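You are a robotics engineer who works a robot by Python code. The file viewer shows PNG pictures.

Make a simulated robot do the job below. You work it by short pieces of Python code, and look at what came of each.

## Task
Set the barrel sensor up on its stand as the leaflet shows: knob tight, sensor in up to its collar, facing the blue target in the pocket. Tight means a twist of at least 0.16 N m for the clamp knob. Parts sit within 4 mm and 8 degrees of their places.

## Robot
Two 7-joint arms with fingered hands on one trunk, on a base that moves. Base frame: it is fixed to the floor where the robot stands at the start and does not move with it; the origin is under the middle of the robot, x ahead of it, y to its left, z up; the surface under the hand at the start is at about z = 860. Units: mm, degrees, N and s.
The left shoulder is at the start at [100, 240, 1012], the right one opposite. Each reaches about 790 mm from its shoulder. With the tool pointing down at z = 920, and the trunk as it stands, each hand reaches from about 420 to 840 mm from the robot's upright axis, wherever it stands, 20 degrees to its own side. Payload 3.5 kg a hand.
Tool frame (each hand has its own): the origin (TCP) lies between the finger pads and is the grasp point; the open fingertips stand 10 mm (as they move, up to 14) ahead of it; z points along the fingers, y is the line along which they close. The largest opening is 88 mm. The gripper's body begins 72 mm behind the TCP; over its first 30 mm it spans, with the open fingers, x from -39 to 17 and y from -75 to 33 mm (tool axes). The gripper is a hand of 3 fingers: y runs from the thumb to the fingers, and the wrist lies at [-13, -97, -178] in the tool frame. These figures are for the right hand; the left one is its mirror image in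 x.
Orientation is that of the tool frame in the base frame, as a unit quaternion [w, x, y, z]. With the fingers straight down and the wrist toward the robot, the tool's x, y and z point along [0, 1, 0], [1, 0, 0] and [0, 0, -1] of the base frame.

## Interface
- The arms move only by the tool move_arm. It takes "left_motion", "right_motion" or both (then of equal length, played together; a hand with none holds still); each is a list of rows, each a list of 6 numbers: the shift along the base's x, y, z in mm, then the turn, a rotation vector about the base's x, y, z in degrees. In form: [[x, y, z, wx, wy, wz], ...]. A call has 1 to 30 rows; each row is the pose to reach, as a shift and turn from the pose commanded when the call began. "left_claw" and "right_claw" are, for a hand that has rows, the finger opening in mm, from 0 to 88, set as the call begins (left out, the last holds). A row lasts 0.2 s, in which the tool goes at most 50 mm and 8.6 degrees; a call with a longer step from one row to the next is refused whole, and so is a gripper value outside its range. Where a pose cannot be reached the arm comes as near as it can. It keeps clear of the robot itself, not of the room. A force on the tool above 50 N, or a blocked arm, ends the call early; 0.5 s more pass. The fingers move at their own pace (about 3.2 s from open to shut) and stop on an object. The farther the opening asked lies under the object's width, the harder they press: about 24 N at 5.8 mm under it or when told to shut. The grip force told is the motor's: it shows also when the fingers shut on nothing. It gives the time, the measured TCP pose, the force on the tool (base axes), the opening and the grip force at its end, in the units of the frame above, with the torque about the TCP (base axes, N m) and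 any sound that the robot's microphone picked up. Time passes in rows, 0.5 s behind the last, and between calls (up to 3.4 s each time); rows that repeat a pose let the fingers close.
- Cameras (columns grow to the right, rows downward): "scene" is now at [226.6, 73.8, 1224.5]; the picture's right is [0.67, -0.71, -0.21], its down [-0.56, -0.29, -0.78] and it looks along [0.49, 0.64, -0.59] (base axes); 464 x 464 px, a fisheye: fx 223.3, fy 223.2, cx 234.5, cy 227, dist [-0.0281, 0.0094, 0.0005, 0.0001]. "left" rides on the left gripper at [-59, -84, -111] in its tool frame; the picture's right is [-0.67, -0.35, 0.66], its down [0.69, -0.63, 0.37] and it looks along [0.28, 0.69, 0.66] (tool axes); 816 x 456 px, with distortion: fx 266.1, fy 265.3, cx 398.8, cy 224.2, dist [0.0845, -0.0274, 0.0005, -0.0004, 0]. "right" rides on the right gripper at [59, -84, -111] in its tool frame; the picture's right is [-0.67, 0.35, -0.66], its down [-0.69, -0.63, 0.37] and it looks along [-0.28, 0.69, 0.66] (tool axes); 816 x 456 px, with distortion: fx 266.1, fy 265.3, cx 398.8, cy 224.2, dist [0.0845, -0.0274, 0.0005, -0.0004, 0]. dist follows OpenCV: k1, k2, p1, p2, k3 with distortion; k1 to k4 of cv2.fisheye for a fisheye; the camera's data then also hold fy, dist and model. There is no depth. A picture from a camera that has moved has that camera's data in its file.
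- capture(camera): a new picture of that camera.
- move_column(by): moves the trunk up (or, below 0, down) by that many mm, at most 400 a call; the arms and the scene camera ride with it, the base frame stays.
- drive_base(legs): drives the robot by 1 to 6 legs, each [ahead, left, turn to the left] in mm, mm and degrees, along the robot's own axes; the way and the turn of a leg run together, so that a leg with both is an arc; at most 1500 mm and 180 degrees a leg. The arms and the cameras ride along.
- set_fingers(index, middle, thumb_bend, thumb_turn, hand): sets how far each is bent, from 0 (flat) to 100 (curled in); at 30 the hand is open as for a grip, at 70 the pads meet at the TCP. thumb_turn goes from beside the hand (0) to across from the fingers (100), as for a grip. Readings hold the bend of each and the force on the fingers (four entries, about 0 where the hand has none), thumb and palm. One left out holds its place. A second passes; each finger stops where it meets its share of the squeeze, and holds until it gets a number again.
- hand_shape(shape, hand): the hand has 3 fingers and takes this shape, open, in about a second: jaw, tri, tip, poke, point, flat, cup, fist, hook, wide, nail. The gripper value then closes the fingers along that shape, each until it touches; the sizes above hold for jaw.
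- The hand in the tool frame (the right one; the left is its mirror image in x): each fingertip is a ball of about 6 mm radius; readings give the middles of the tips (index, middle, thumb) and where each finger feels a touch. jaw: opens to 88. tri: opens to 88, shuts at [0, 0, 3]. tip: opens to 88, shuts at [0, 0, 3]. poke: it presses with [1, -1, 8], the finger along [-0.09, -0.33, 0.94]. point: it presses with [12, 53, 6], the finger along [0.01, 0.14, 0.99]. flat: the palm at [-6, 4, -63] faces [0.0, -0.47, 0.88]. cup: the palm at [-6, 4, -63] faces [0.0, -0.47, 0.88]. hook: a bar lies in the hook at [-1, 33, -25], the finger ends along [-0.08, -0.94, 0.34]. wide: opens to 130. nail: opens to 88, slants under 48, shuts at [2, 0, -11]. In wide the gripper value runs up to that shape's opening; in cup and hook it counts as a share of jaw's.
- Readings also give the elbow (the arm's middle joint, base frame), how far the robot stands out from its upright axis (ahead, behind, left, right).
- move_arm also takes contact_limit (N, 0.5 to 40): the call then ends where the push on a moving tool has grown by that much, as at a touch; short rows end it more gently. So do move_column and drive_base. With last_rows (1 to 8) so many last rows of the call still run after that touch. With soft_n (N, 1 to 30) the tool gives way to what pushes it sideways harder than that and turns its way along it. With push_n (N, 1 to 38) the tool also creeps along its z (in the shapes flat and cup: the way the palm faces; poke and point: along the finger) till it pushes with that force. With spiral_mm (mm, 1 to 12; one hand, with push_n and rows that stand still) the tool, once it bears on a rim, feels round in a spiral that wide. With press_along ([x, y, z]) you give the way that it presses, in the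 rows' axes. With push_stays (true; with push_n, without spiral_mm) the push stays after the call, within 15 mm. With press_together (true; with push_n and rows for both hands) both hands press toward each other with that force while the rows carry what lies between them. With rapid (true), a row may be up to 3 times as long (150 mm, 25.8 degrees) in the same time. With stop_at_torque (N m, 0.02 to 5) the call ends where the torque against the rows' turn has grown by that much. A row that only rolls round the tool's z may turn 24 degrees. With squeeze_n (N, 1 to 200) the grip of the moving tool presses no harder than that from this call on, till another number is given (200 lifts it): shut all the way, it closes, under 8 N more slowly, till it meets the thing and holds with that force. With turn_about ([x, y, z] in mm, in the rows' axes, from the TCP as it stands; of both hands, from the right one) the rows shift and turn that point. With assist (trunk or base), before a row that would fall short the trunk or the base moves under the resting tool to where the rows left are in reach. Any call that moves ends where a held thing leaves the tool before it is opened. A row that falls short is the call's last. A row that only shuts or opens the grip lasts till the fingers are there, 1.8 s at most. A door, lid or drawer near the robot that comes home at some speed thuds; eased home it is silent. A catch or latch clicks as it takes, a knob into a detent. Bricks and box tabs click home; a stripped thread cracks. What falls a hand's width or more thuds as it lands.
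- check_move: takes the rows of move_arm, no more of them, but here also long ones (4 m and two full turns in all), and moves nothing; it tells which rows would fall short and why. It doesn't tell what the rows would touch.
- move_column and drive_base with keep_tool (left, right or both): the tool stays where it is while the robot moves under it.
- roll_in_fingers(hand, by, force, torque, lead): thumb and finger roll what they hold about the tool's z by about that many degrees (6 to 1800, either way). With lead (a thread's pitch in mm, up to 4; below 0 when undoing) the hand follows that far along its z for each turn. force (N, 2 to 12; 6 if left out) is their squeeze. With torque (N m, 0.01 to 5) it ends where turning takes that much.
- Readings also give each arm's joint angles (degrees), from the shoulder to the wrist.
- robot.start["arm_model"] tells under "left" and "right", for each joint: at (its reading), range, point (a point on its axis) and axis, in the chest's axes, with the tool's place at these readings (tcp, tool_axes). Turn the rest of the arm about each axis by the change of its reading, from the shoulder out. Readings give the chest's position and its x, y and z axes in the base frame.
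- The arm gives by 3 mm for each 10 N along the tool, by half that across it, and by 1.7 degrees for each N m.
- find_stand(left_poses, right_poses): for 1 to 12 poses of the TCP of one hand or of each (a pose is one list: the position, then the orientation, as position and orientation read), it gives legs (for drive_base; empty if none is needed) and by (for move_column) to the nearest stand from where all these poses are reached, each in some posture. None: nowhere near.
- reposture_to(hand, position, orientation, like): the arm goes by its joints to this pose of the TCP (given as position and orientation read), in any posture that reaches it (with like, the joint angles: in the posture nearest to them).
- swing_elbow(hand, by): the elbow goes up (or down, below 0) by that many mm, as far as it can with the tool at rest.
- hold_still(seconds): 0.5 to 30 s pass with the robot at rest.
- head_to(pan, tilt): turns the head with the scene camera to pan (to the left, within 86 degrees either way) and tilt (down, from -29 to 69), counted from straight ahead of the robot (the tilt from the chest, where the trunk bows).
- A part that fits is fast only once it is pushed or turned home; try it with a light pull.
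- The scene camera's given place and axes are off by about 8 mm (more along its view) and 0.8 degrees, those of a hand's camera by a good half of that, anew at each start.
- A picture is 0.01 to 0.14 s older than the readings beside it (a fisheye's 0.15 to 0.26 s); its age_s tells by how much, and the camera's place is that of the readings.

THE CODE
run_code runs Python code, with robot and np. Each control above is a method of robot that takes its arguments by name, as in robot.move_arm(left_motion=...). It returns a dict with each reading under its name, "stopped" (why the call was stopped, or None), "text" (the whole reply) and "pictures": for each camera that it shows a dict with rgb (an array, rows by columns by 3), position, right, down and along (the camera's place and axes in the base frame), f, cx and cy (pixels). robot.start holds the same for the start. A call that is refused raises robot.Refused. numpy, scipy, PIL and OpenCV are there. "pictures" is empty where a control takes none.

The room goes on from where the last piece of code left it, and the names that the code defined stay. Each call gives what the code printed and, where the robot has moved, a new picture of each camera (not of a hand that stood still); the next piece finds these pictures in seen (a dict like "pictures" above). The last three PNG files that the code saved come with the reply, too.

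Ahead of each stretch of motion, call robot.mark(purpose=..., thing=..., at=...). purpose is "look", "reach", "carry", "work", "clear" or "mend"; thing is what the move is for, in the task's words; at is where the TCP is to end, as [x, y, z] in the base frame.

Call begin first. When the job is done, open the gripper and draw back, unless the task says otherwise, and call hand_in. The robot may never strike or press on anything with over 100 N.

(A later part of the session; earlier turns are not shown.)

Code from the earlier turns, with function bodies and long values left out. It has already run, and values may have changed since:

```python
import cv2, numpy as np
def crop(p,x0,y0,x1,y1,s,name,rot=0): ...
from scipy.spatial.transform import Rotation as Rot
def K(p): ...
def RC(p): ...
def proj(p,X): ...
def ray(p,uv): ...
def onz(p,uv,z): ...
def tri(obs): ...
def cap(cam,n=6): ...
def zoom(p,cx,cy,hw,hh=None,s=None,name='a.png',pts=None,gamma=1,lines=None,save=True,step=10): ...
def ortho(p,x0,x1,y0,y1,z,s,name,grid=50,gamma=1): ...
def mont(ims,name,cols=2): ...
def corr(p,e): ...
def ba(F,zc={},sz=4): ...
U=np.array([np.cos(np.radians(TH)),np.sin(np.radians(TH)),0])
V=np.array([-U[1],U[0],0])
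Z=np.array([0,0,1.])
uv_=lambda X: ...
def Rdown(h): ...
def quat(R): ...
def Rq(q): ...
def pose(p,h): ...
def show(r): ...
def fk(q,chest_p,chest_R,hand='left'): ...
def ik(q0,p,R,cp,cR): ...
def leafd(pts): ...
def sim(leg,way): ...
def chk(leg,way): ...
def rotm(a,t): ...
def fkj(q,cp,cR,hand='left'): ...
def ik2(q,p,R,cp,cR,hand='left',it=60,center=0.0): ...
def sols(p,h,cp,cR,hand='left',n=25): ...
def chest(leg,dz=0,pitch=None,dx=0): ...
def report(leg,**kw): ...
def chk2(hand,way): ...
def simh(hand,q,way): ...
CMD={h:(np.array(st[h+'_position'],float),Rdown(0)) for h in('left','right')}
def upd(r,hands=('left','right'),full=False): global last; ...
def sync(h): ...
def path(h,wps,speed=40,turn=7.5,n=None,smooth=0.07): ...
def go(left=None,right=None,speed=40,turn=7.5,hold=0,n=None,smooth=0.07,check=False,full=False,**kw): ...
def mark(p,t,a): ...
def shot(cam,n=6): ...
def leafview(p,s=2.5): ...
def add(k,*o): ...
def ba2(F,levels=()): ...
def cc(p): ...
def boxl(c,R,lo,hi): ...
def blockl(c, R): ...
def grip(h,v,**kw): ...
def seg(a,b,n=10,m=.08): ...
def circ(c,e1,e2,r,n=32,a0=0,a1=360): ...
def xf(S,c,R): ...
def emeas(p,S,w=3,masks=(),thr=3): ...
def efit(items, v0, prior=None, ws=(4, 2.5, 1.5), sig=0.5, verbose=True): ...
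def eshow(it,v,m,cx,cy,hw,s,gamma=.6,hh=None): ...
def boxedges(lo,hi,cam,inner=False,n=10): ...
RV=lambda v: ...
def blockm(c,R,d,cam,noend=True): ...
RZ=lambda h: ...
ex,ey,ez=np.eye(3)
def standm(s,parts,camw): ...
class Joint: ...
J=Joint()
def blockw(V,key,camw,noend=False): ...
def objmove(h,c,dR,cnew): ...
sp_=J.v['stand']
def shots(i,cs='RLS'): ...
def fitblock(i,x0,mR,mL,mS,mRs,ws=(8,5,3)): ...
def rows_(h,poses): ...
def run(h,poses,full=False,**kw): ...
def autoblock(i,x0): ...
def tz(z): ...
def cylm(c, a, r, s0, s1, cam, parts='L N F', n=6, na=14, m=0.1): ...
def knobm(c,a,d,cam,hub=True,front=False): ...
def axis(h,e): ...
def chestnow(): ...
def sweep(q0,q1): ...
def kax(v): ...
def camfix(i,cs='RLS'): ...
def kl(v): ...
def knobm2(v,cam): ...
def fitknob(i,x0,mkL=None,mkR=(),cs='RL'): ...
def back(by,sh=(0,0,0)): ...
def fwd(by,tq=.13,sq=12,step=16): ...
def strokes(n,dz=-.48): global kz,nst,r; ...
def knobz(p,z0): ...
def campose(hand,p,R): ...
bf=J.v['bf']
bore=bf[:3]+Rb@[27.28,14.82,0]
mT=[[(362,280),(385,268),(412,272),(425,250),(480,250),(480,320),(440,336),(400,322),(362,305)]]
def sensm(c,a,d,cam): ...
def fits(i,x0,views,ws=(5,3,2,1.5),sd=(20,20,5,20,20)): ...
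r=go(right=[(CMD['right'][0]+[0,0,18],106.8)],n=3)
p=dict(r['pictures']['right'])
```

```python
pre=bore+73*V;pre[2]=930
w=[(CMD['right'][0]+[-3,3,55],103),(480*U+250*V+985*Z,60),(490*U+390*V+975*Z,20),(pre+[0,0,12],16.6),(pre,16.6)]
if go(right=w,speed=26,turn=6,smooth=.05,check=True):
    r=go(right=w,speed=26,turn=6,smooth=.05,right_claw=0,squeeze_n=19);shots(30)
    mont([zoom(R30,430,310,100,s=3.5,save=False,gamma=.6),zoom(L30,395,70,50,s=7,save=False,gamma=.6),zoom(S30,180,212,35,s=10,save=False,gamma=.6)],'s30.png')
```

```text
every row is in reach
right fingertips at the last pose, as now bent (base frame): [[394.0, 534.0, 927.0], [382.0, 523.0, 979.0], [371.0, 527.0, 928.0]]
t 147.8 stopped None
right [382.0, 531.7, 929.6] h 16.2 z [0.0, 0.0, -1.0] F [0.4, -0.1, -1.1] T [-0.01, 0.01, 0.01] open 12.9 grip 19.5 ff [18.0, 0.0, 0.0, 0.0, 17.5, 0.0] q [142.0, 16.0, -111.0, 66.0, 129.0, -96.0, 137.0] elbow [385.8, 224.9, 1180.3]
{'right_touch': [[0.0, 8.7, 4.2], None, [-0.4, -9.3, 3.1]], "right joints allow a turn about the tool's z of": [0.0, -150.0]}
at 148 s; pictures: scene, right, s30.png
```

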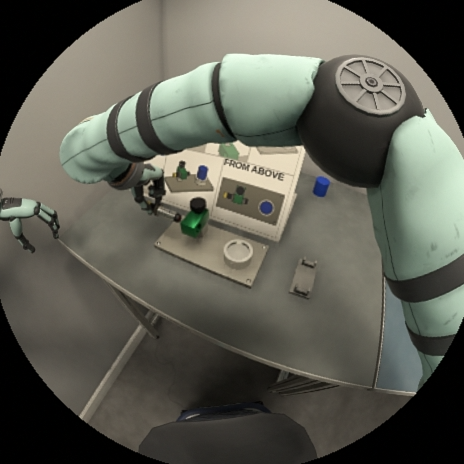

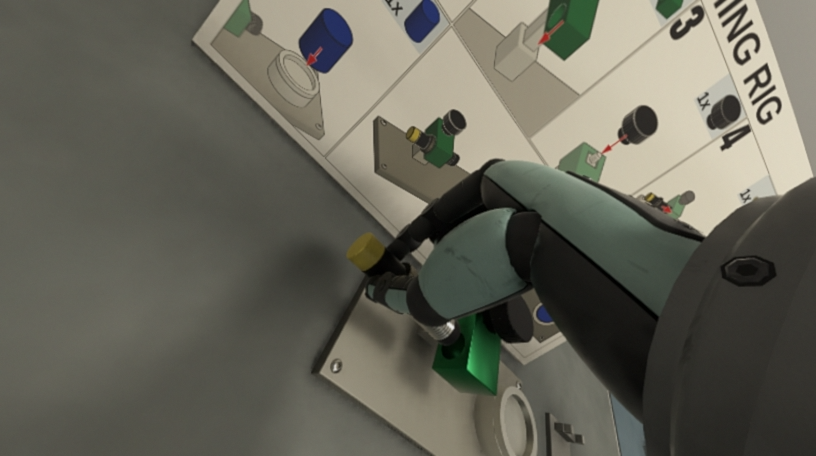

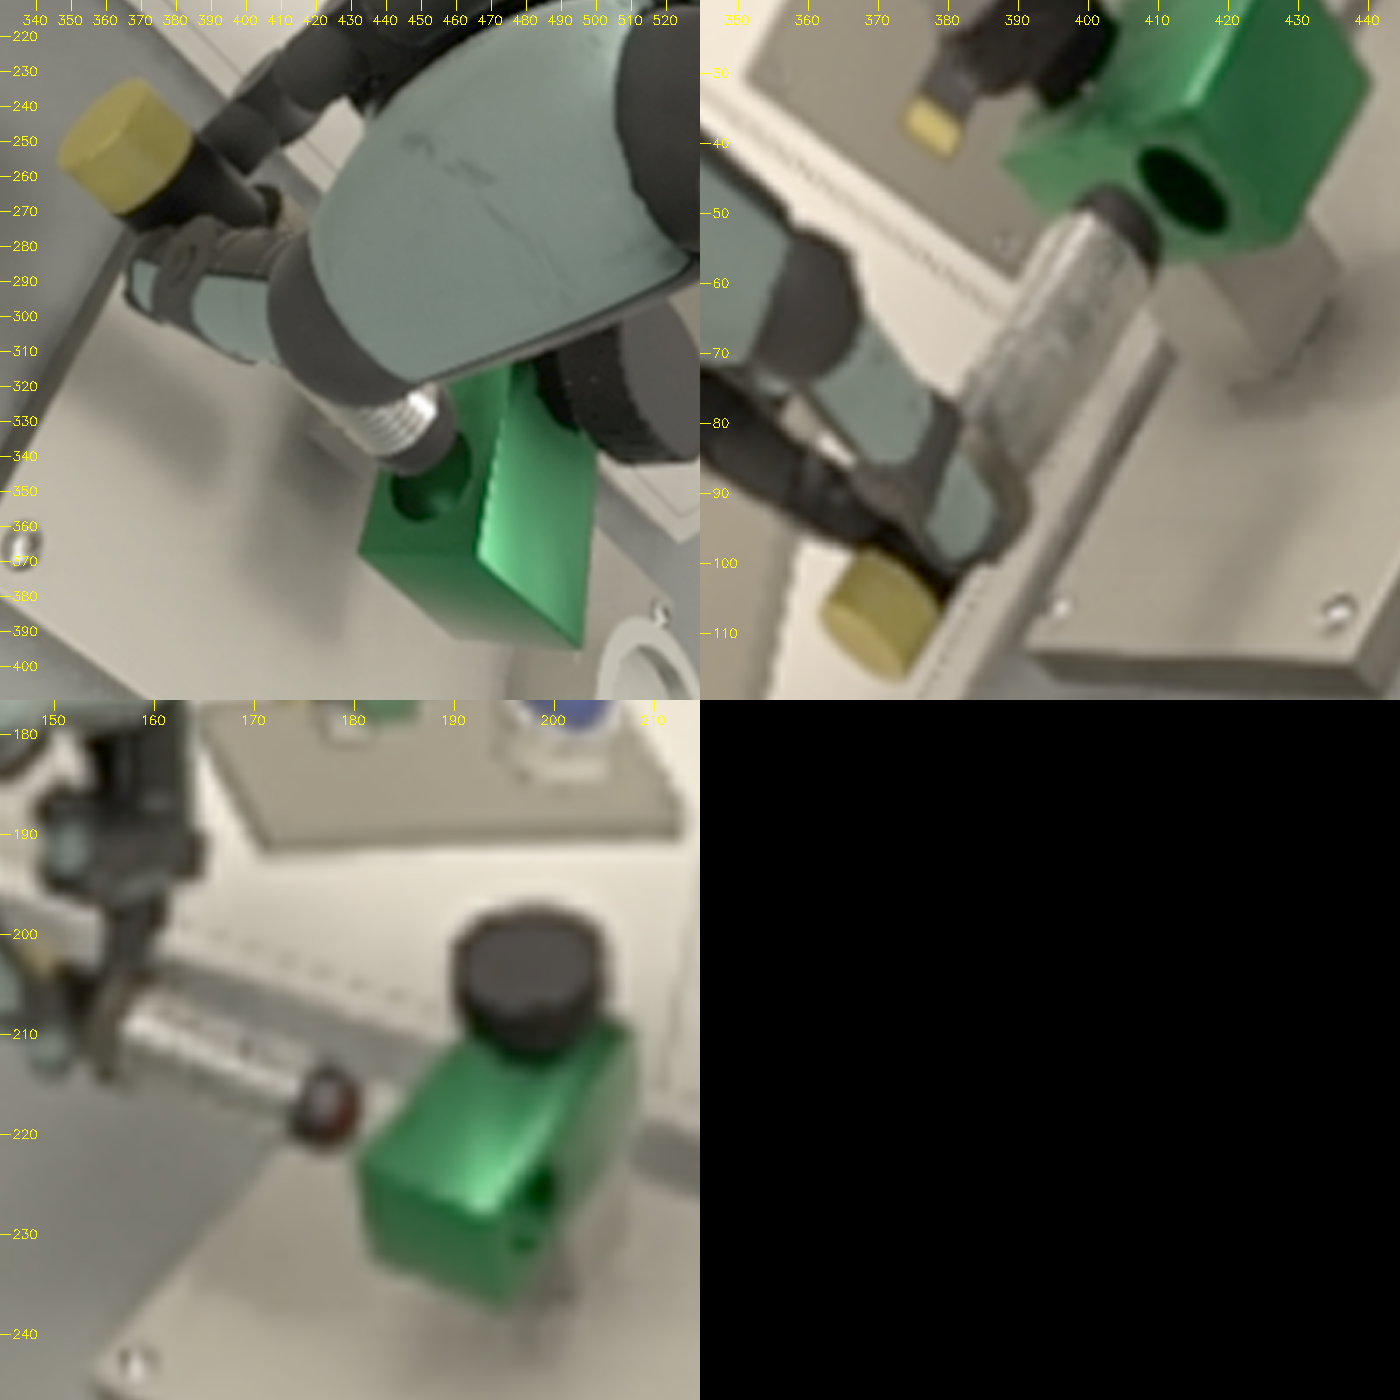

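```python
mHand=[[(362,280),(385,268),(412,272),(425,250),(480,150),(816,170),(816,456),(640,456),(540,345),(500,345),(478,316),(448,322),(438,328),(400,318),(362,300)]]
def hull(p,P,r):
    a=np.linspace(0,6.28,12);pts=np.vstack([proj(p,q)+r*np.c_[np.cos(a),np.sin(a)] for q in P]).astype(np.float32);return cv2.convexHull(pts)[:,0]
knobP=np.vstack([circ([433.2,455.2,z],ex,ey,r_,16)[:,:3] for z,r_ in((952.5,15.3),(941,15.3),(930.5,9))])
def sensP(x,s1=48):
    a=axis(*x[3:]);return np.vstack([circ(x[:3]+a*s,U,ez,r_,12)[:,:3] for s,r_ in((-36,9),(-3,12),(s1,9))])
def fitall(i,x0,freeblock=False,ws=(6,3,2)):
    Rr,Ll,Ss=ps=[globals()[c+str(i)] for c in 'RLS'];x0=np.array(x0,float)
    tp=Rr['tcp']+np.array([[0,-14,3],[0,-28,-25],[0,14,3],[0,30,-25]])@Rr['R'].T
    s1=float(np.clip((x0[:3]-bore)@V,0,48))
    def hand(p): return mHand if p is Rr else [hull(corr(p,J.v['E'+p['cam']]),tp[:2],7 if p is Ll else 4),hull(corr(p,J.v['E'+p['cam']]),tp[2:],5 if p is Ll else 3)]
    for p in ps:
        q=corr(p,J.v['E'+p['cam']]);mk_=hand(p)+[hull(q,knobP,1.5),hull(q,sensP(x0,s1),2)]
        bl=hull(q,np.vstack(blockl(bf[:3],Rdown(106.8))+boxl(sp_[:3],RZ(16.8),(-12,-12,0),(12,12,30))),2)
        J.edge('st%d'%i,p,lambda V,p=p:standm(V['stand'],'plate pocket',p['position']),mk_+[bl])
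        J.edge('bf%d'%i,p,lambda V,p=p:blockw(V,'bf',p['position'])[:(-32 if p['cam']=='scene' else None)],mk_)
    Ds=['D'+p['name'] for p in ps]
    J.solve(ws=(3,1.5),free=Ds+(['bf'] if freeblock else []),pts=False,tags=['st%d'%i,'bf%d'%i]+(['bf'] if freeblock else []))
    views=[]
    for p in ps:
        mk_=list(hand(p))
        if s1<47.9: mk_.append(hull(J.pic(p),np.vstack([circ(bore-V*s,U,ez,9.5,12)[:,:3] for s in(3,50)]),.5))
        views.append((p,mk_))
    x=fits(i,x0,views,ws=ws,sd=(20,20,20,20,20))
    J.solve(ws=(1.5,1.2),free=Ds+['s%d'%i],pts=False,tags=['st%d'%i,'bf%d'%i,'s%d'%i]);x=J.v['s%d'%i]
    b=J.v['bf'];m_=b[:3]+RV(b[3:])@Rdown(106.8)@[J.v['bd'][5],J.v['bd'][2],0]
    print('block',b,'mouth',m_,'sensor',x,J.sd['s%d'%i],'\n nose-mouth',uv_(x[:3]+48*axis(*x[3:])-m_),'collar-mouth',uv_(x[:3]-m_),[J.v[d] for d in Ds])
    mont([J.show(Rr,430,310,100,3.5),J.show(Ll,400,62,50,7),J.show(Ss,182,215,35,10)],'s%d.png'%i)
    return x,m_
x,mouth=fitall(30,[*(R30['tcp']+R30['R']@[-13.5,0,2]),-73.7,-4.5],True)
```

```text
cost 69.73685761313187 669
cost 68.74135881857237 273
s30 [386.43 517.57 925.71 -72.3   -3.94] [0.16 0.08 0.15 0.15 0.16] in hand [-14.81   0.32   3.89] [-1.    0.03  0.07]
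cost 98.26551274412213 752
block [433.23 455.35 917.35   0.55  -0.57  -0.21] mouth [402.86 461.76 917.1 ] sensor [386.33 517.69 925.73 -72.38  -3.91] [0.23 0.12 0.21 0.19 0.19] 
 nose-mouth [ 1.   10.43  5.36] collar-mouth [ 0.24 58.32  8.63] [array([-1.57,  0.46, -0.91, -0.01, -0.06, -0.04]), array([ 0.27, -0.4 , -0.55,  0.12,  0.09,  0.  ]), array([ 0.17,  0.01, -0.03, -0.  ,  0.04,  0.01])]
at 148 s; pictures: s30.png
```

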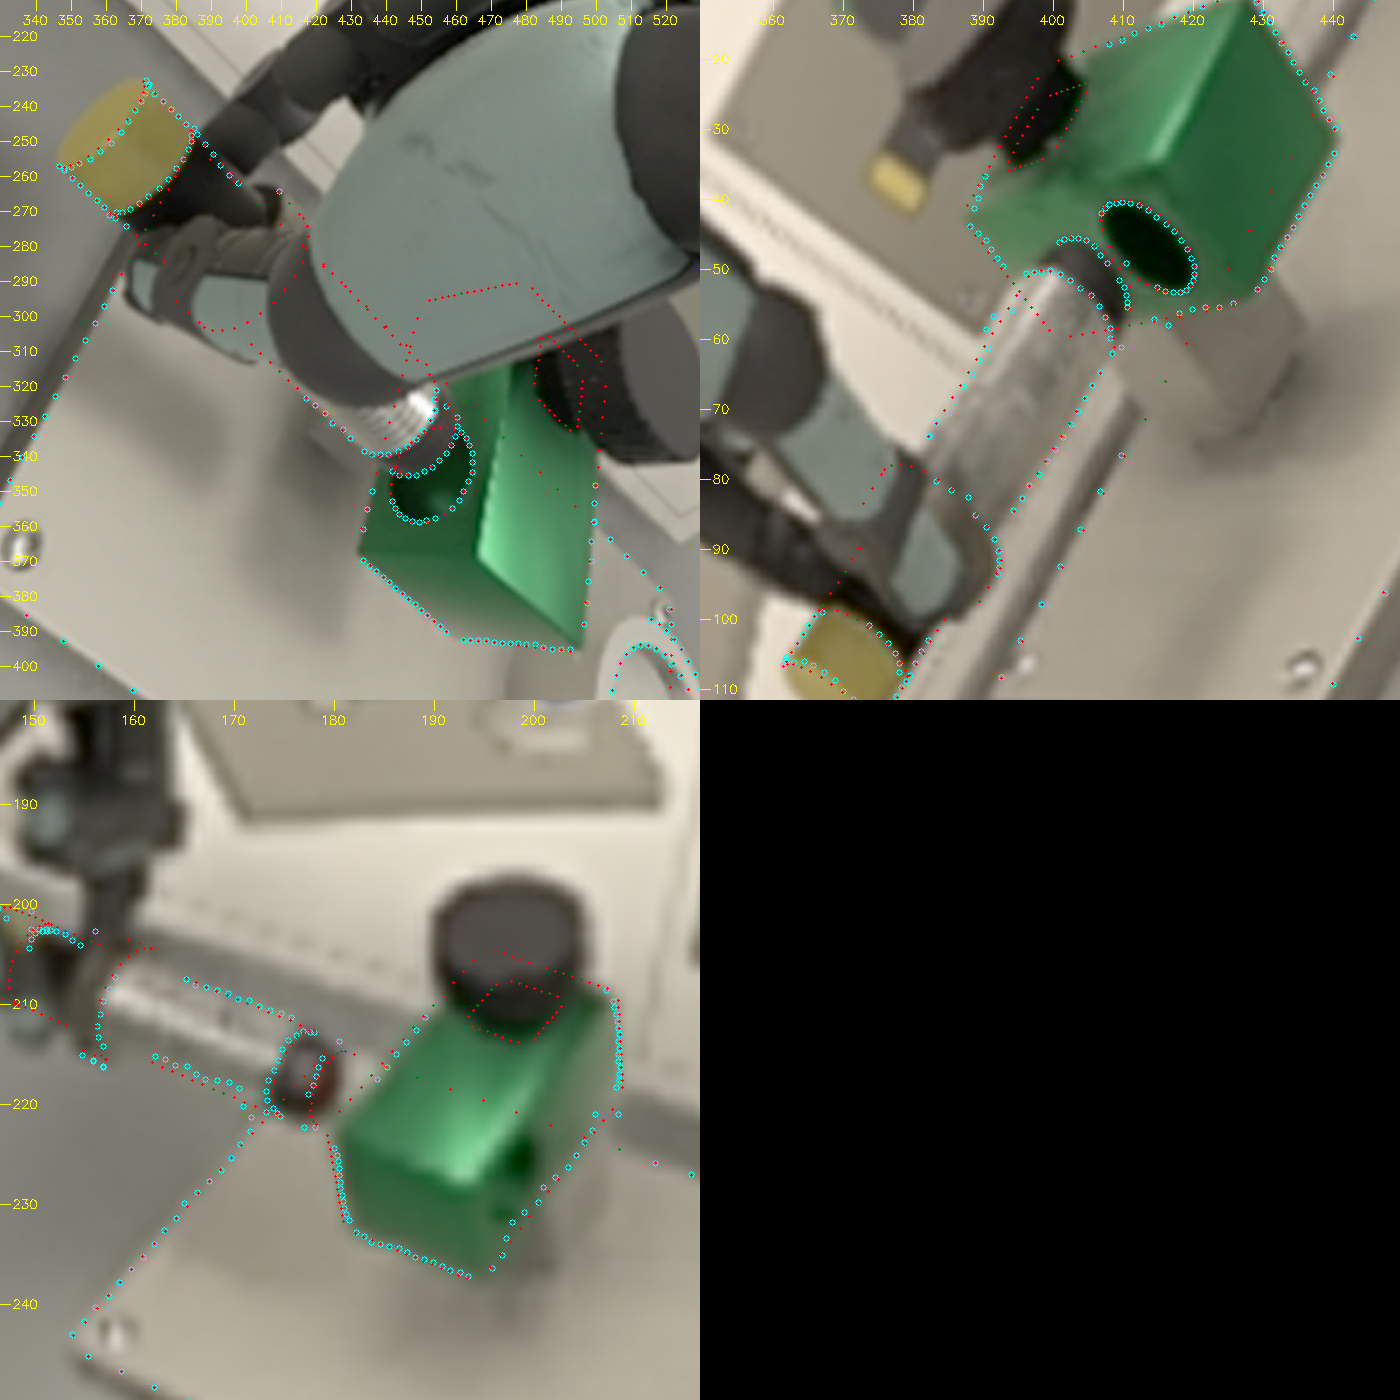

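```python
at=axis(-73.35,-.2)
def align(x):
    a=axis(*x[3:]);c=np.cross(a,at);return Rot.from_rotvec(c/np.linalg.norm(c)*np.arcsin(np.linalg.norm(c))).as_matrix(),x[:3]+48*a
dR,nose=align(x)
w=[objmove('right',nose,dR,mouth-at*6),objmove('right',nose,dR,mouth-at*2.5)]
mark('work','barrel sensor',mouth-at*14.5+[0,0,3])
if go(right=w+[objmove('right',nose,dR,mouth+at*50)],check=True):
    r=go(right=w,n=4,contact_limit=4);shots(31)
    x,mouth=fitall(31,[*(mouth-at*50.5),-73.35,-.2])
```

```text
every row is in reach
right fingertips at the last pose, as now bent (base frame): [[411.0, 477.0, 917.0], [399.0, 469.0, 970.0], [388.0, 470.0, 918.0]]
t 149.0 stopped None
right [385.5, 523.6, 920.2] h 15.5 z [0.018, -0.066, -0.998] F [0.4, 0.1, -1.1] T [-0.01, -0.03, 0.0] open 12.8 grip 19.0 ff [17.9, 0.0, 0.0, 0.0, 17.4, 0.0] q [141.0, 14.0, -112.0, 65.0, 132.0, -100.0, 136.0] elbow [386.7, 230.4, 1175.6]
{'right_touch': [[0.7, 8.7, 3.2], None, [0.2, -8.7, 3.3]], "right joints allow a turn about the tool's z of": [0.0, -150.0]}
cost 56.6652547768108 465
cost 71.20439709029274 270
s31 [388.47 509.12 917.95 -72.26  -0.17] [0.17 0.09 0.16 0.16 0.17] in hand [-14.55  -1.01   3.26] [-1.    0.04  0.07]
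cost 102.11514323478374 722
block [433.23 455.35 917.35   0.55  -0.57  -0.21] mouth [402.86 461.76 917.1 ] sensor [388.31 509.27 918.02 -72.1   -0.23] [0.24 0.13 0.22 0.18 0.19] 
 nose-mouth [0.72 1.69 0.73] collar-mouth [-0.28 49.68  0.92] [array([-1.8 ,  0.59, -0.8 , -0.05, -0.01, -0.08]), array([ 0.19, -0.41, -0.55,  0.11,  0.05,  0.01]), array([-0.03, -0.01,  0.1 , -0.01,  0.01,  0.01])]
at 149 s; pictures: scene, right, s31.png
```

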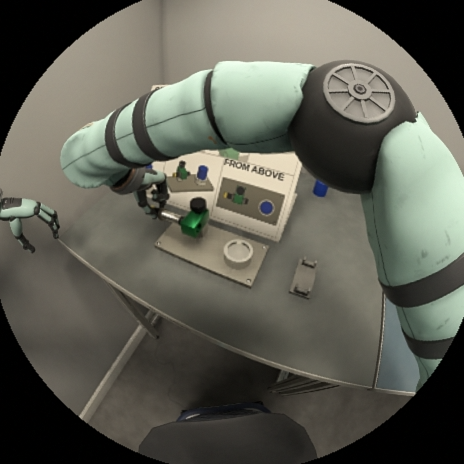

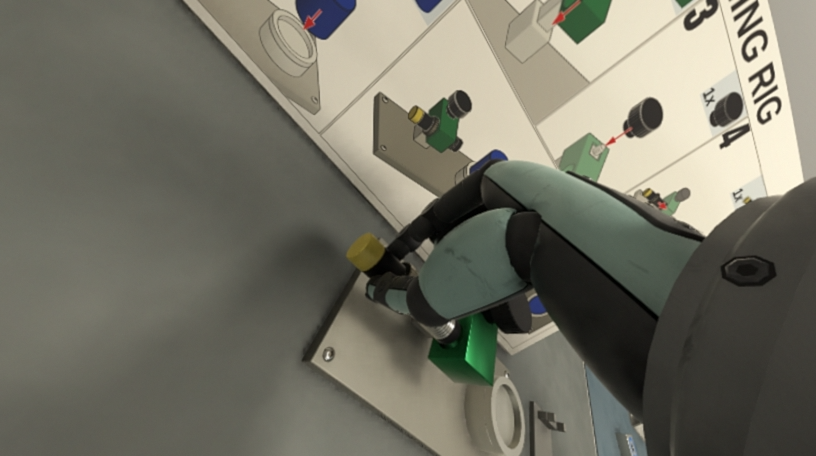

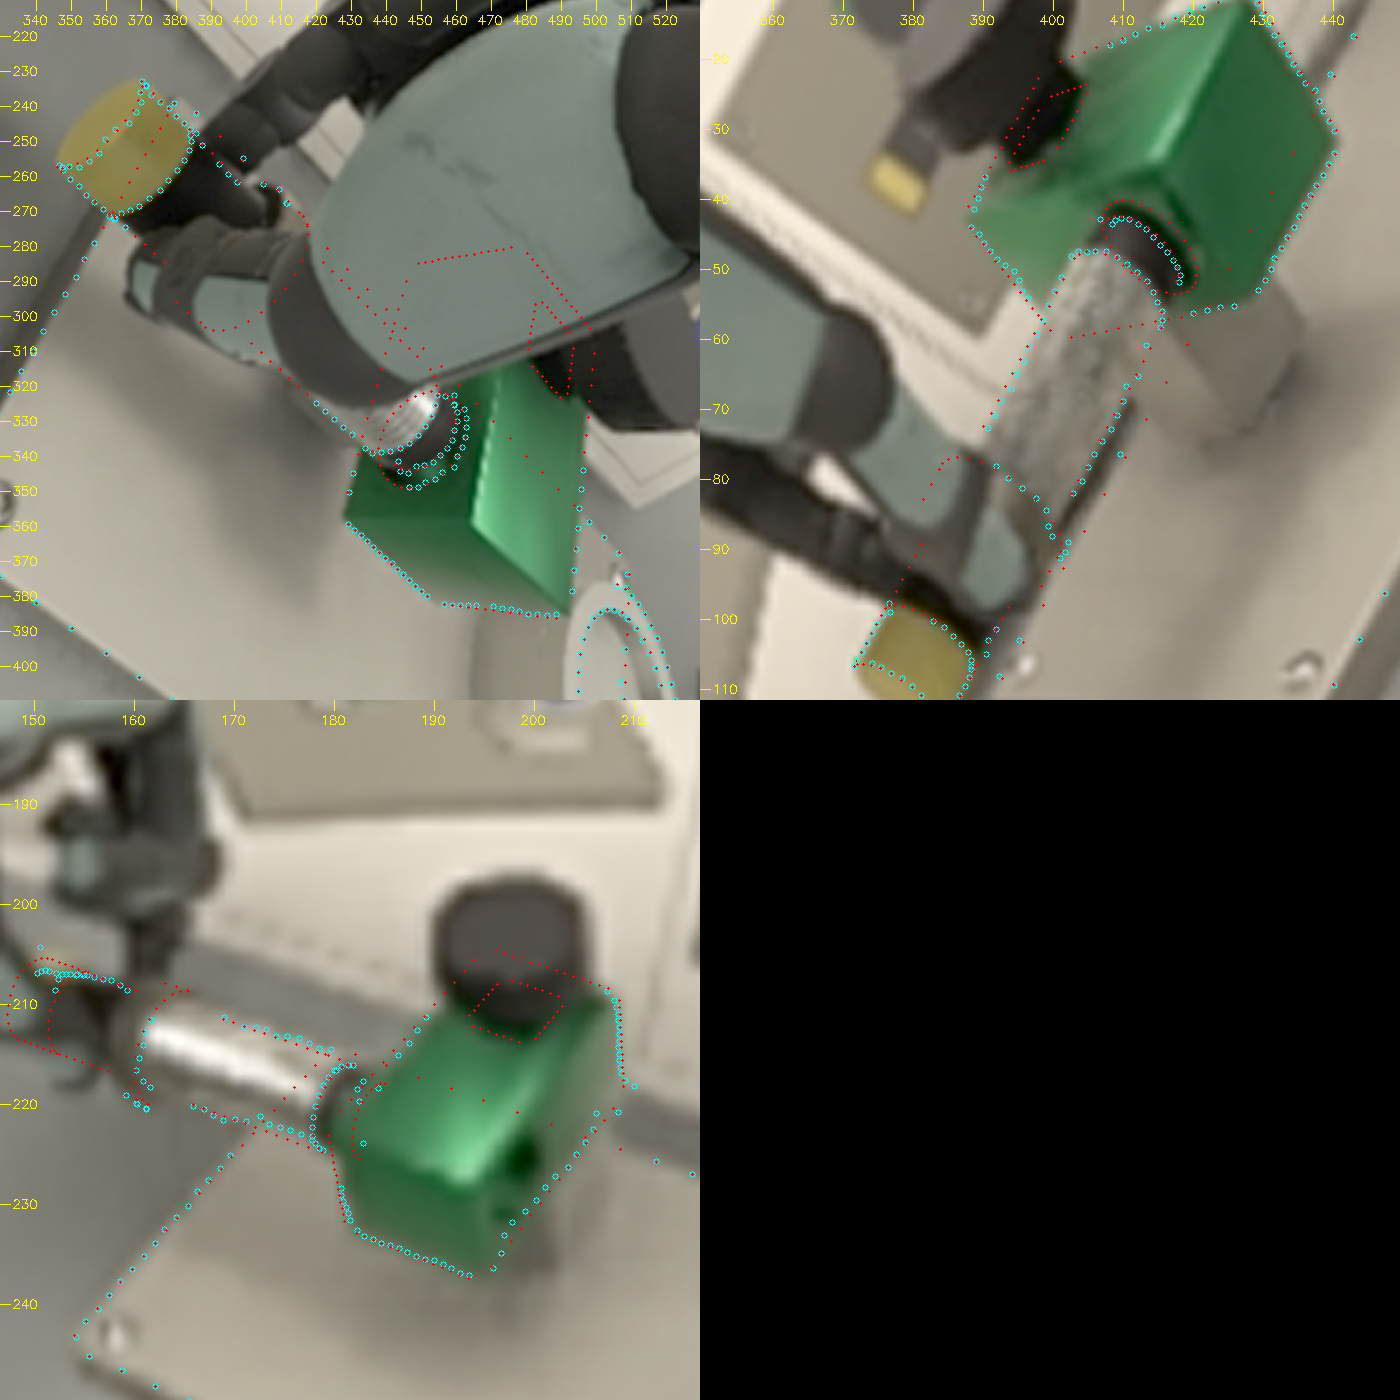

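```python
dR,nose=align(x)
ps_=[objmove('right',nose,dR,mouth+at*s) for s in(-1.2,.5,3,6,9,12,16,20,24,28,32,36,40,43,45.5,47.5,49,50.5)]
r=run('right',ps_,contact_limit=7);shots(32)
d=(R32['tcp']-R31['tcp'])@at;print(d)
x,mouth=fitall(32,[*(mouth-at*max(0,49.7-d)),-73.35,-.2])
```

```text
t 153.7 stopped stopped in row 18 (right hand): the force on the tool changed by as much as was asked; the commanded pose now lies on the row's line, as far along as the tool got
right [399.3, 474.7, 919.0] h 14.2 z [0.016, -0.073, -0.997] F [-2.3, 4.5, -0.6] T [-0.08, -0.03, 0.1] open 12.5 grip 19.0 ff [17.3, 4.7, 0.0, 0.0, 17.0, 0.0] q [145.0, 23.0, -113.0, 82.0, 131.0, -97.0, 143.0] elbow [413.4, 198.9, 1203.4]
{'right_touch': [[1.4, 9.1, 2.7], [-14.1, 22.3, -26.6], [0.5, -8.7, 3.2]], "right joints allow a turn about the tool's z of": [20.0, -170.0], 'stopped in row 18 (right hand)': "the force on the tool changed by as much as was asked; the commanded pose now lies on the row's line, as far along as the tool got"}
50.80768287889217
cost 51.24129508206758 464
cost 47.184823319790276 161
s32 [402.85 461.95 915.43 -74.66  -2.05] [0.24 0.19 0.31 0.4  0.59] in hand [-12.92   0.32   4.55] [-0.99  0.02  0.11]
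cost 88.78069315483243 622
block [433.23 455.35 917.35   0.55  -0.57  -0.21] mouth [402.86 461.76 917.1 ] sensor [403.15 462.15 915.27 -73.9   -2.43] [0.27 0.21 0.32 0.35 0.54] 
 nose-mouth [ -0.12 -47.67  -3.88] collar-mouth [ 0.39  0.29 -1.84] [array([-0.19,  0.37, -0.14, -0.05,  0.02, -0.16]), array([ 0.12, -0.76, -0.  ,  0.11,  0.07,  0.01]), array([ 0.17, -0.03, -0.03, -0.  ,  0.04,  0.07])]
at 154 s; pictures: scene, right, s32.png
```

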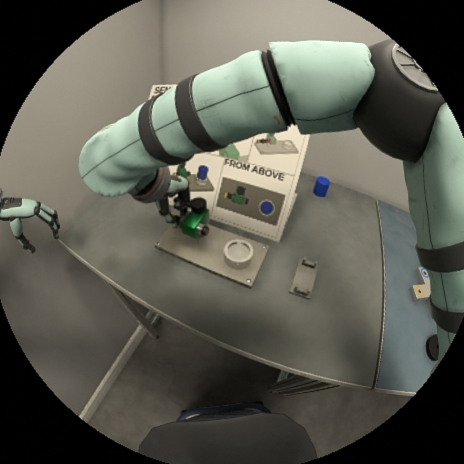

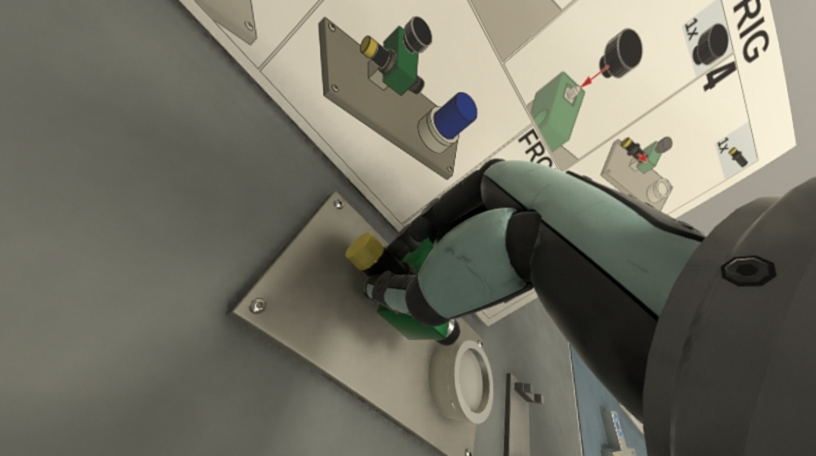

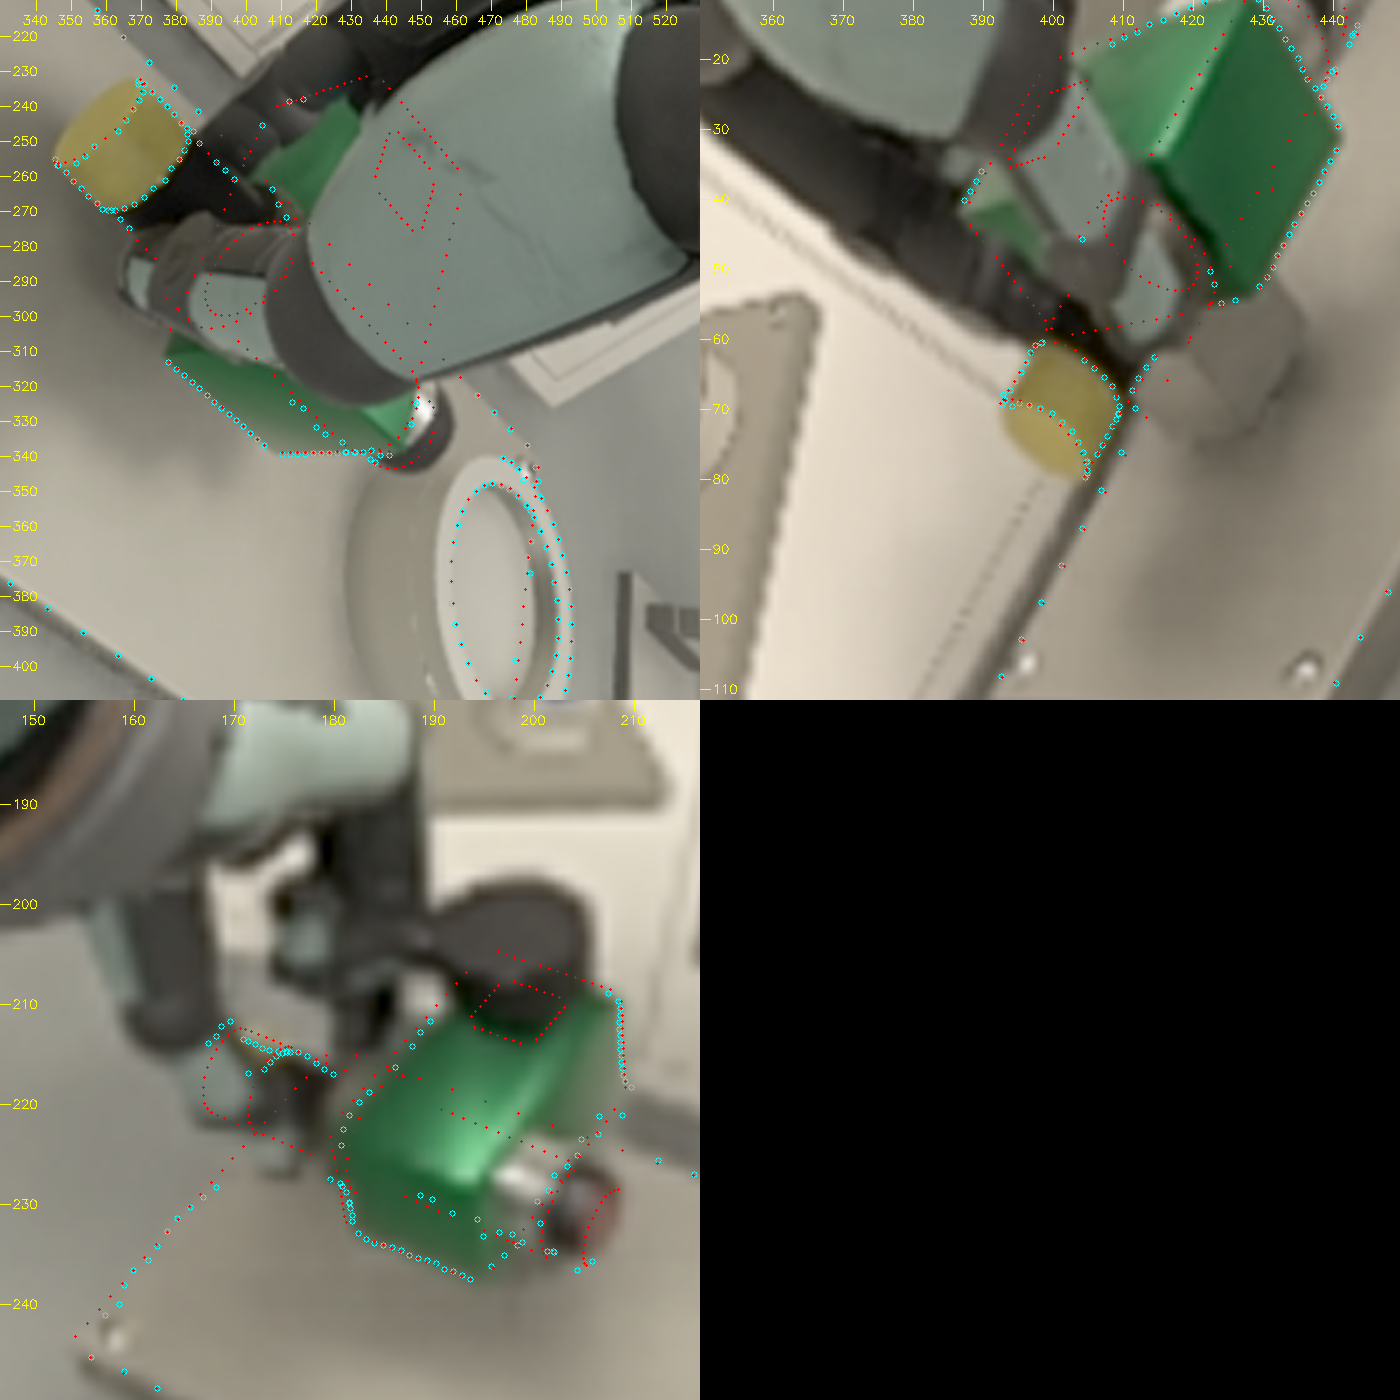

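```python
def gap(i,masks=None):
    Rr,Ll,Ss=ps=[globals()[c+str(i)] for c in 'RLS'];d=J.v['sd']
    def m(g,cam):
        c=mouth-at*g[0]+[0,0,g[1]]
        return np.vstack([cylm(c,at,d[8],-d[9],-d[7],cam,'L f0 f1'),cylm(c,at,d[3],d[1],d[2],cam,'f1')])
    its=[(lambda g:J.pic(Rr),lambda g:m(g,Rr['position']),mHand),(lambda g:J.pic(Ll),lambda g:m(g,Ll['position'])[:-14],[])]
    g,M=efit(its,[.5,0],prior=lambda g:g[1:]/.3,ws=(3,2,1.5));return g
gap(32)
pT=CMD['right'][0];rv=-U*5+Z*3.5
rows=[[*(at*s),*(rv*a)] for s,a in[(0,.5),(.3,1),(1.3,1),(2.3,1),(3.3,1),(4.3,1),(5.3,1),(6.3,1)]]
r=upd(robot.move_arm(right_motion=np.array(rows).round(3).tolist(),turn_about=[0,0,-3],contact_limit=8),['right']);sync('right');shots(33)
x,mouth=fitall(33,[*mouth,-73.35,-.2]);gap(33)
```

```text
fit [0.51 0.09] 
 sd [0.1 0.1] med px 0.457958025330654 90
t 155.9 stopped stopped in row 8 (right hand): the force on the tool changed by as much as was asked; the commanded pose now lies on the row's line, as far along as the tool got
right [400.6, 473.0, 920.2] h 17.4 z [0.044, -0.149, -0.988] F [-3.4, 4.0, 1.1] T [0.02, 0.02, 0.01] open 12.9 grip 18.7 ff [16.6, 0.1, 0.0, 0.0, 18.5, 0.0] q [144.0, 22.0, -113.0, 80.0, 132.0, -100.0, 138.0] elbow [408.4, 202.3, 1200.0]
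{'right_touch': [[1.0, 8.2, 3.3], None, [2.0, -9.3, 3.5]], "right joints allow a turn about the tool's z of": [20.0, -160.0], 'stopped in row 8 (right hand)': "the force on the tool changed by as much as was asked; the commanded pose now lies on the row's line, as far along as the tool got"}
cost 69.5893124165205 456
cost 42.96523563043198 154
s33 [401.12 459.96 917.89 -75.47   2.14] [0.26 0.15 0.25 0.23 0.26] in hand [-12.08  -3.4    4.24] [-0.99 -0.05  0.12]
cost 96.62848679226403 599
block [433.23 455.35 917.35   0.55  -0.57  -0.21] mouth [402.86 461.76 917.1 ] sensor [401.03 459.98 917.84 -75.55   1.99] [0.3  0.18 0.27 0.25 0.28] 
 nose-mouth [ -4.15 -49.11   2.41] collar-mouth [-2.27 -1.18  0.74] [array([ 0.  ,  0.72, -0.01, -0.09, -0.01, -0.13]), array([ 0.2 , -1.02,  0.43,  0.11,  0.07,  0.02]), array([ 0.2 , -0.08,  0.05, -0.  ,  0.06,  0.05])]
fit [-1.72 -1.55] 
 sd [0.08 0.11] med px 0.38684886276496855 87
at 156 s; pictures: scene, right, s33.png
```

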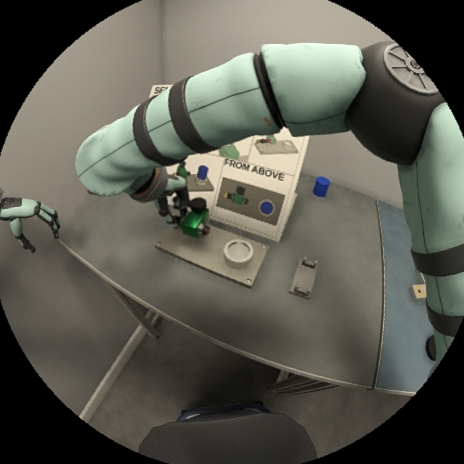

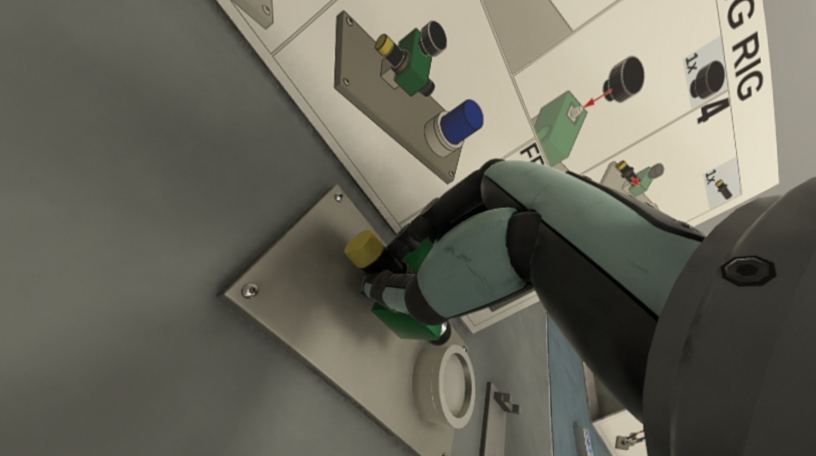

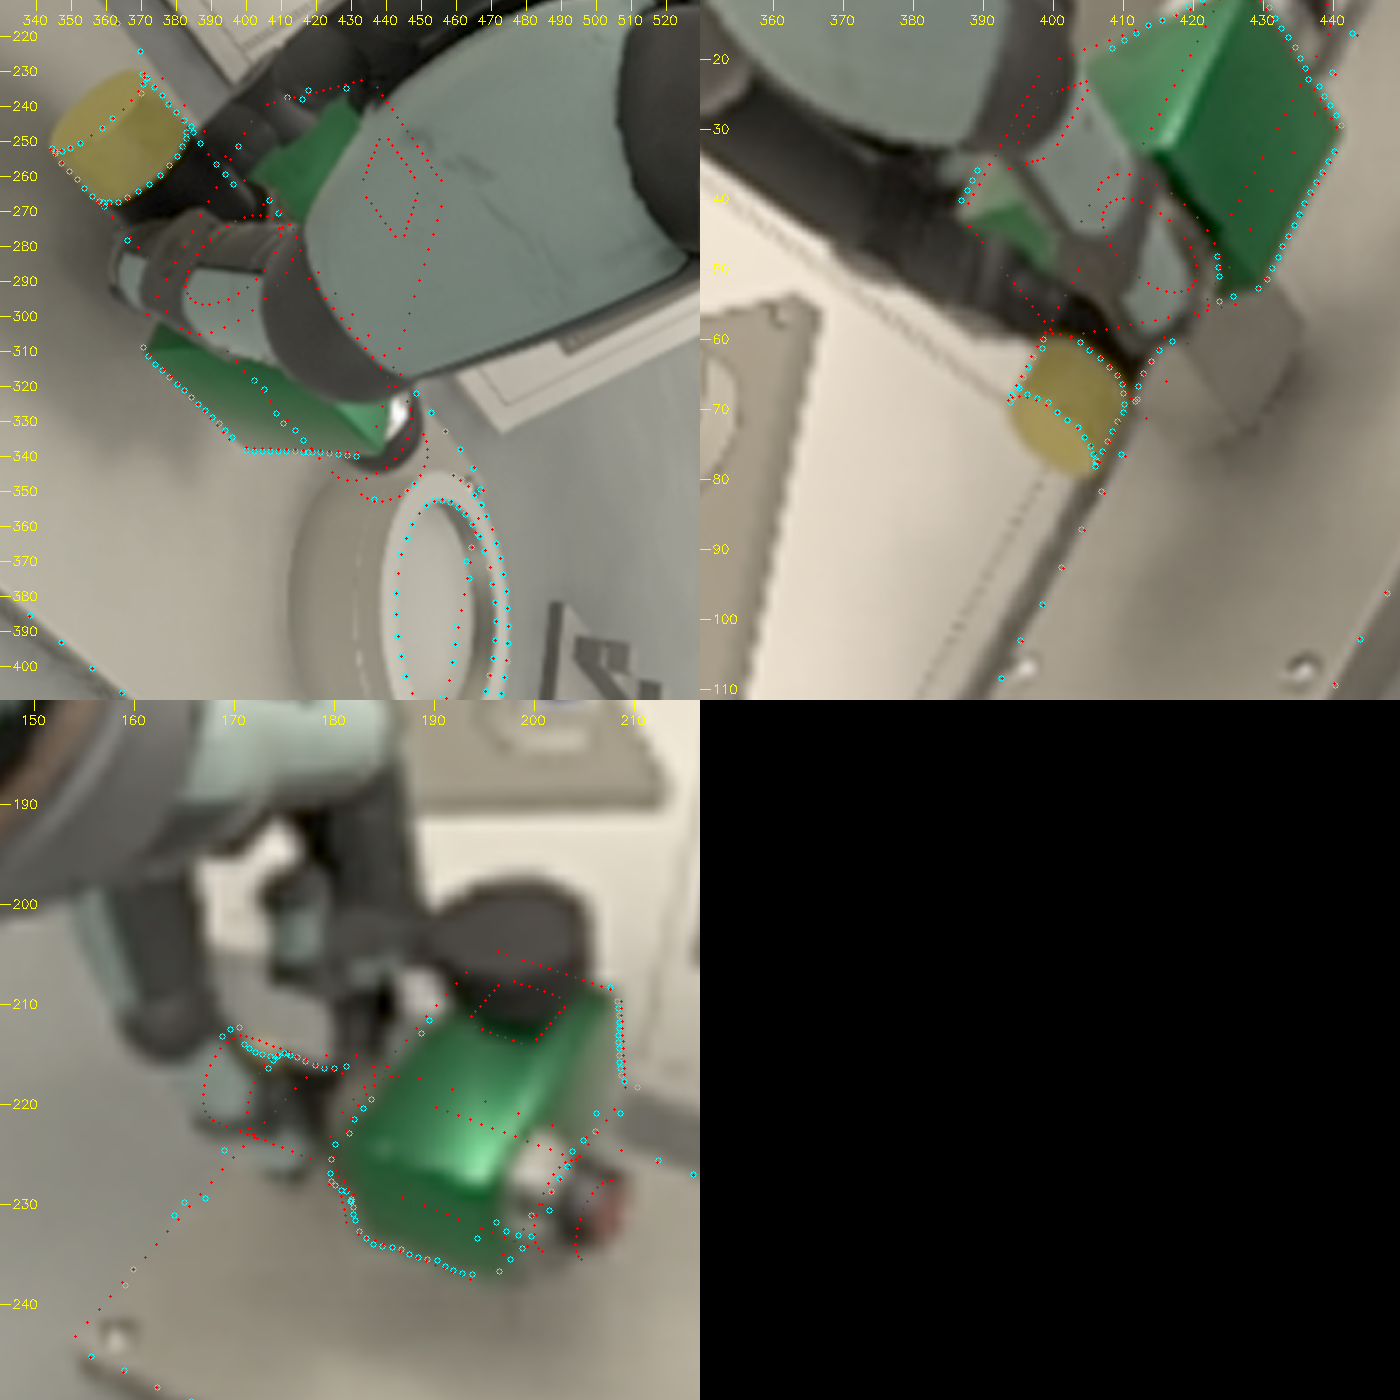

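```python
rows=[[*(-at*s-U*.4),0,0,0] for s in(1.5,2.8,3.8,3.8,3.8)]
r=upd(robot.move_arm(right_motion=np.array(rows).round(3).tolist()),['right']);sync('right');shots(34,'RL')
print(np.array(r['right_mean force'])@at)
mont([zoom(p,410,58,28,s=12,save=False,gamma=.6) for p in(L32,L33,L34)],'s34.png')
```

```text
t 157.3 stopped None
right [398.2, 474.8, 918.8] h 17.4 z [0.047, -0.151, -0.987] F [0.5, 0.1, -0.3] T [0.02, 0.03, -0.01] open 12.3 grip 19.1 ff [16.7, 0.0, 0.1, 0.0, 17.0, 0.1] q [144.0, 21.0, -113.0, 79.0, 133.0, -100.0, 138.0] elbow [406.0, 206.7, 1199.3]
{'left_mean force': [0.49, -0.36, 0.01], 'right_mean force': [-0.31, -0.32, -0.44], 'right_touch': [[0.8, 8.0, 3.6], None, [1.1, -9.1, 2.1]], "right joints allow a turn about the tool's z of": [20.0, -160.0]}
0.21929527643221838
at 157 s; pictures: scene, s34.png
```

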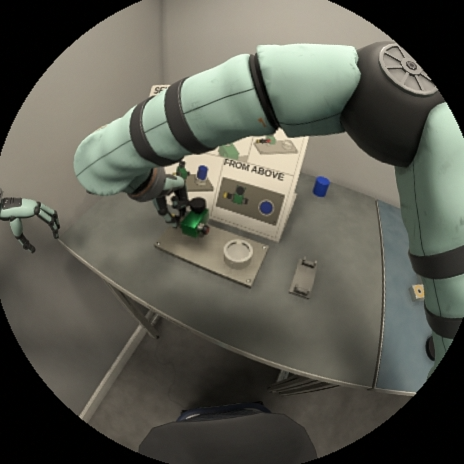

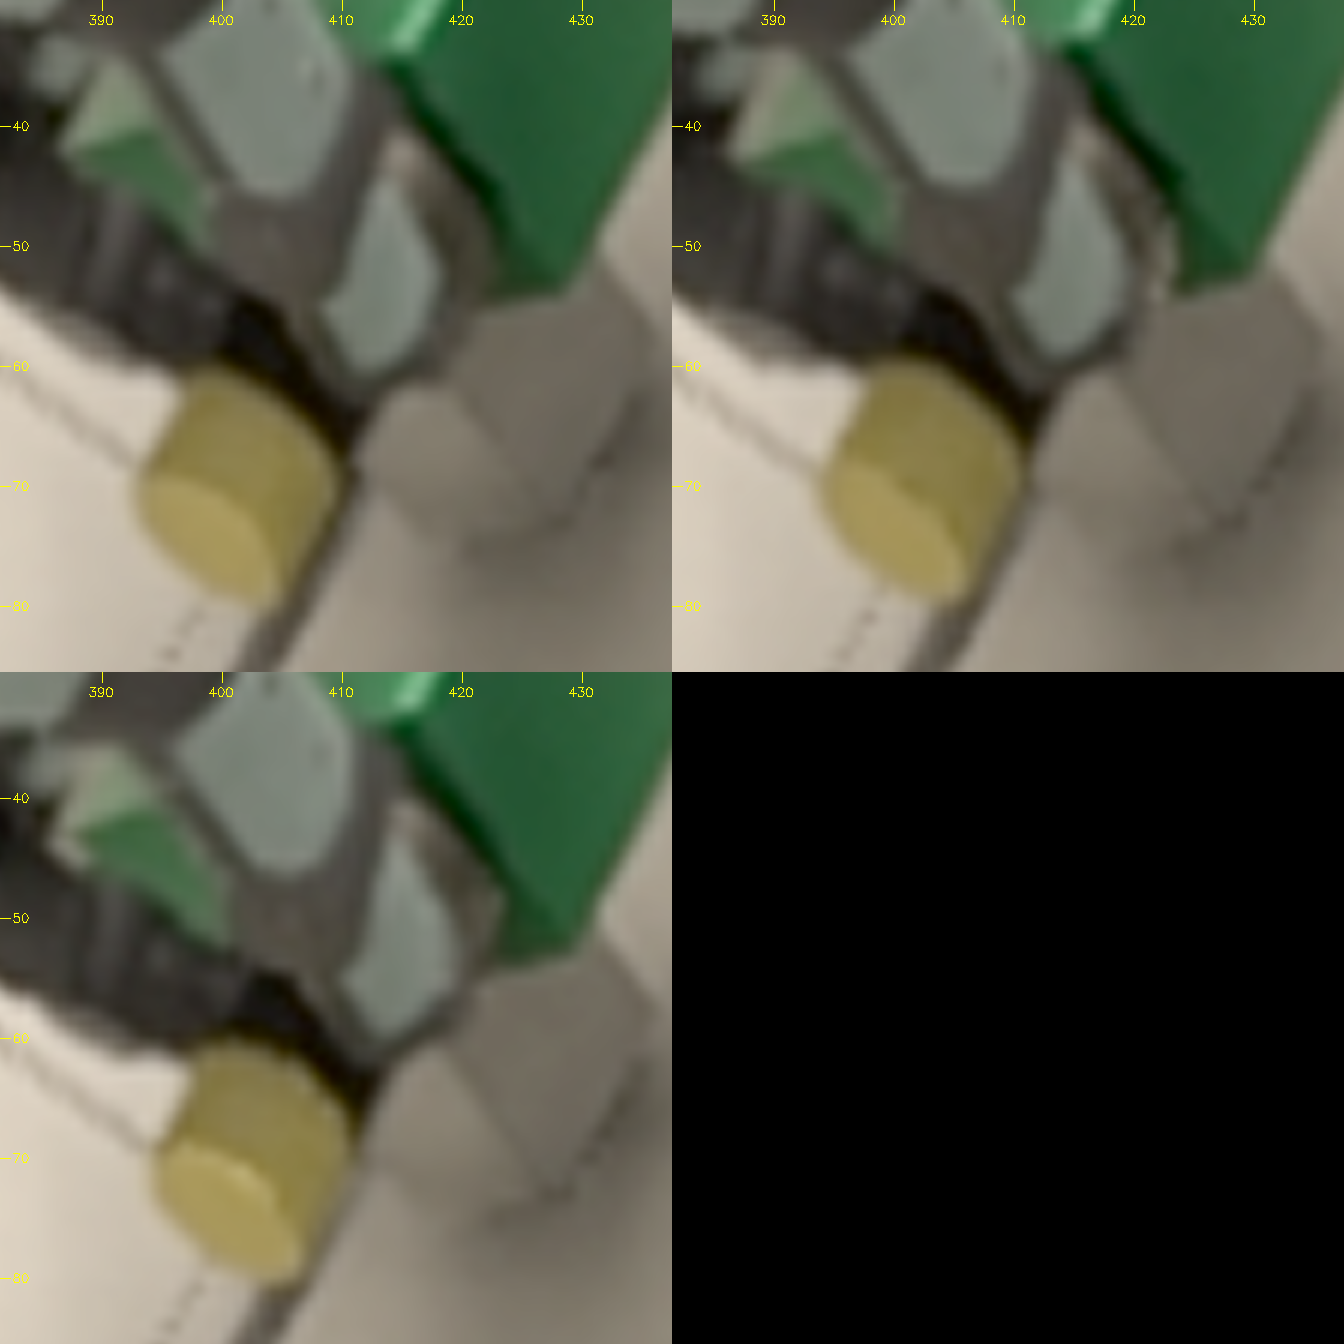

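```python
rows=[[*(-at*s),0,0,0] for s in(1,1.8,2.4,2.4,2.4)]
r=upd(robot.move_arm(right_motion=np.array(rows).round(3).tolist(),contact_limit=2.5),['right']);sync('right');shots(35,'RL')
mont([zoom(p,410,58,28,s=12,save=False,gamma=.6) for p in(L34,L35)]+[zoom(p,400,290,60,s=5.6,save=False,gamma=.5) for p in(R34,R35)],'s35.png')
```

```text
t 158.4 stopped None
right [399.9, 475.4, 920.8] h 17.4 z [0.047, -0.151, -0.987] F [-0.1, -0.6, -1.3] T [0.01, 0.0, 0.01] open 12.3 grip 19.0 ff [17.5, 0.0, 0.0, 0.0, 17.6, 0.1] q [144.0, 21.0, -113.0, 78.0, 133.0, -101.0, 138.0] elbow [405.3, 209.1, 1198.0]
{'left_mean force': [-0.13, 0.1, 0.14], 'right_mean force': [-0.22, -0.35, -0.75], 'right_touch': [[0.7, 9.2, 3.4], None, [1.1, -9.4, 2.8]], "right joints allow a turn about the tool's z of": [10.0, -160.0]}
at 158 s; pictures: scene, s35.png
```

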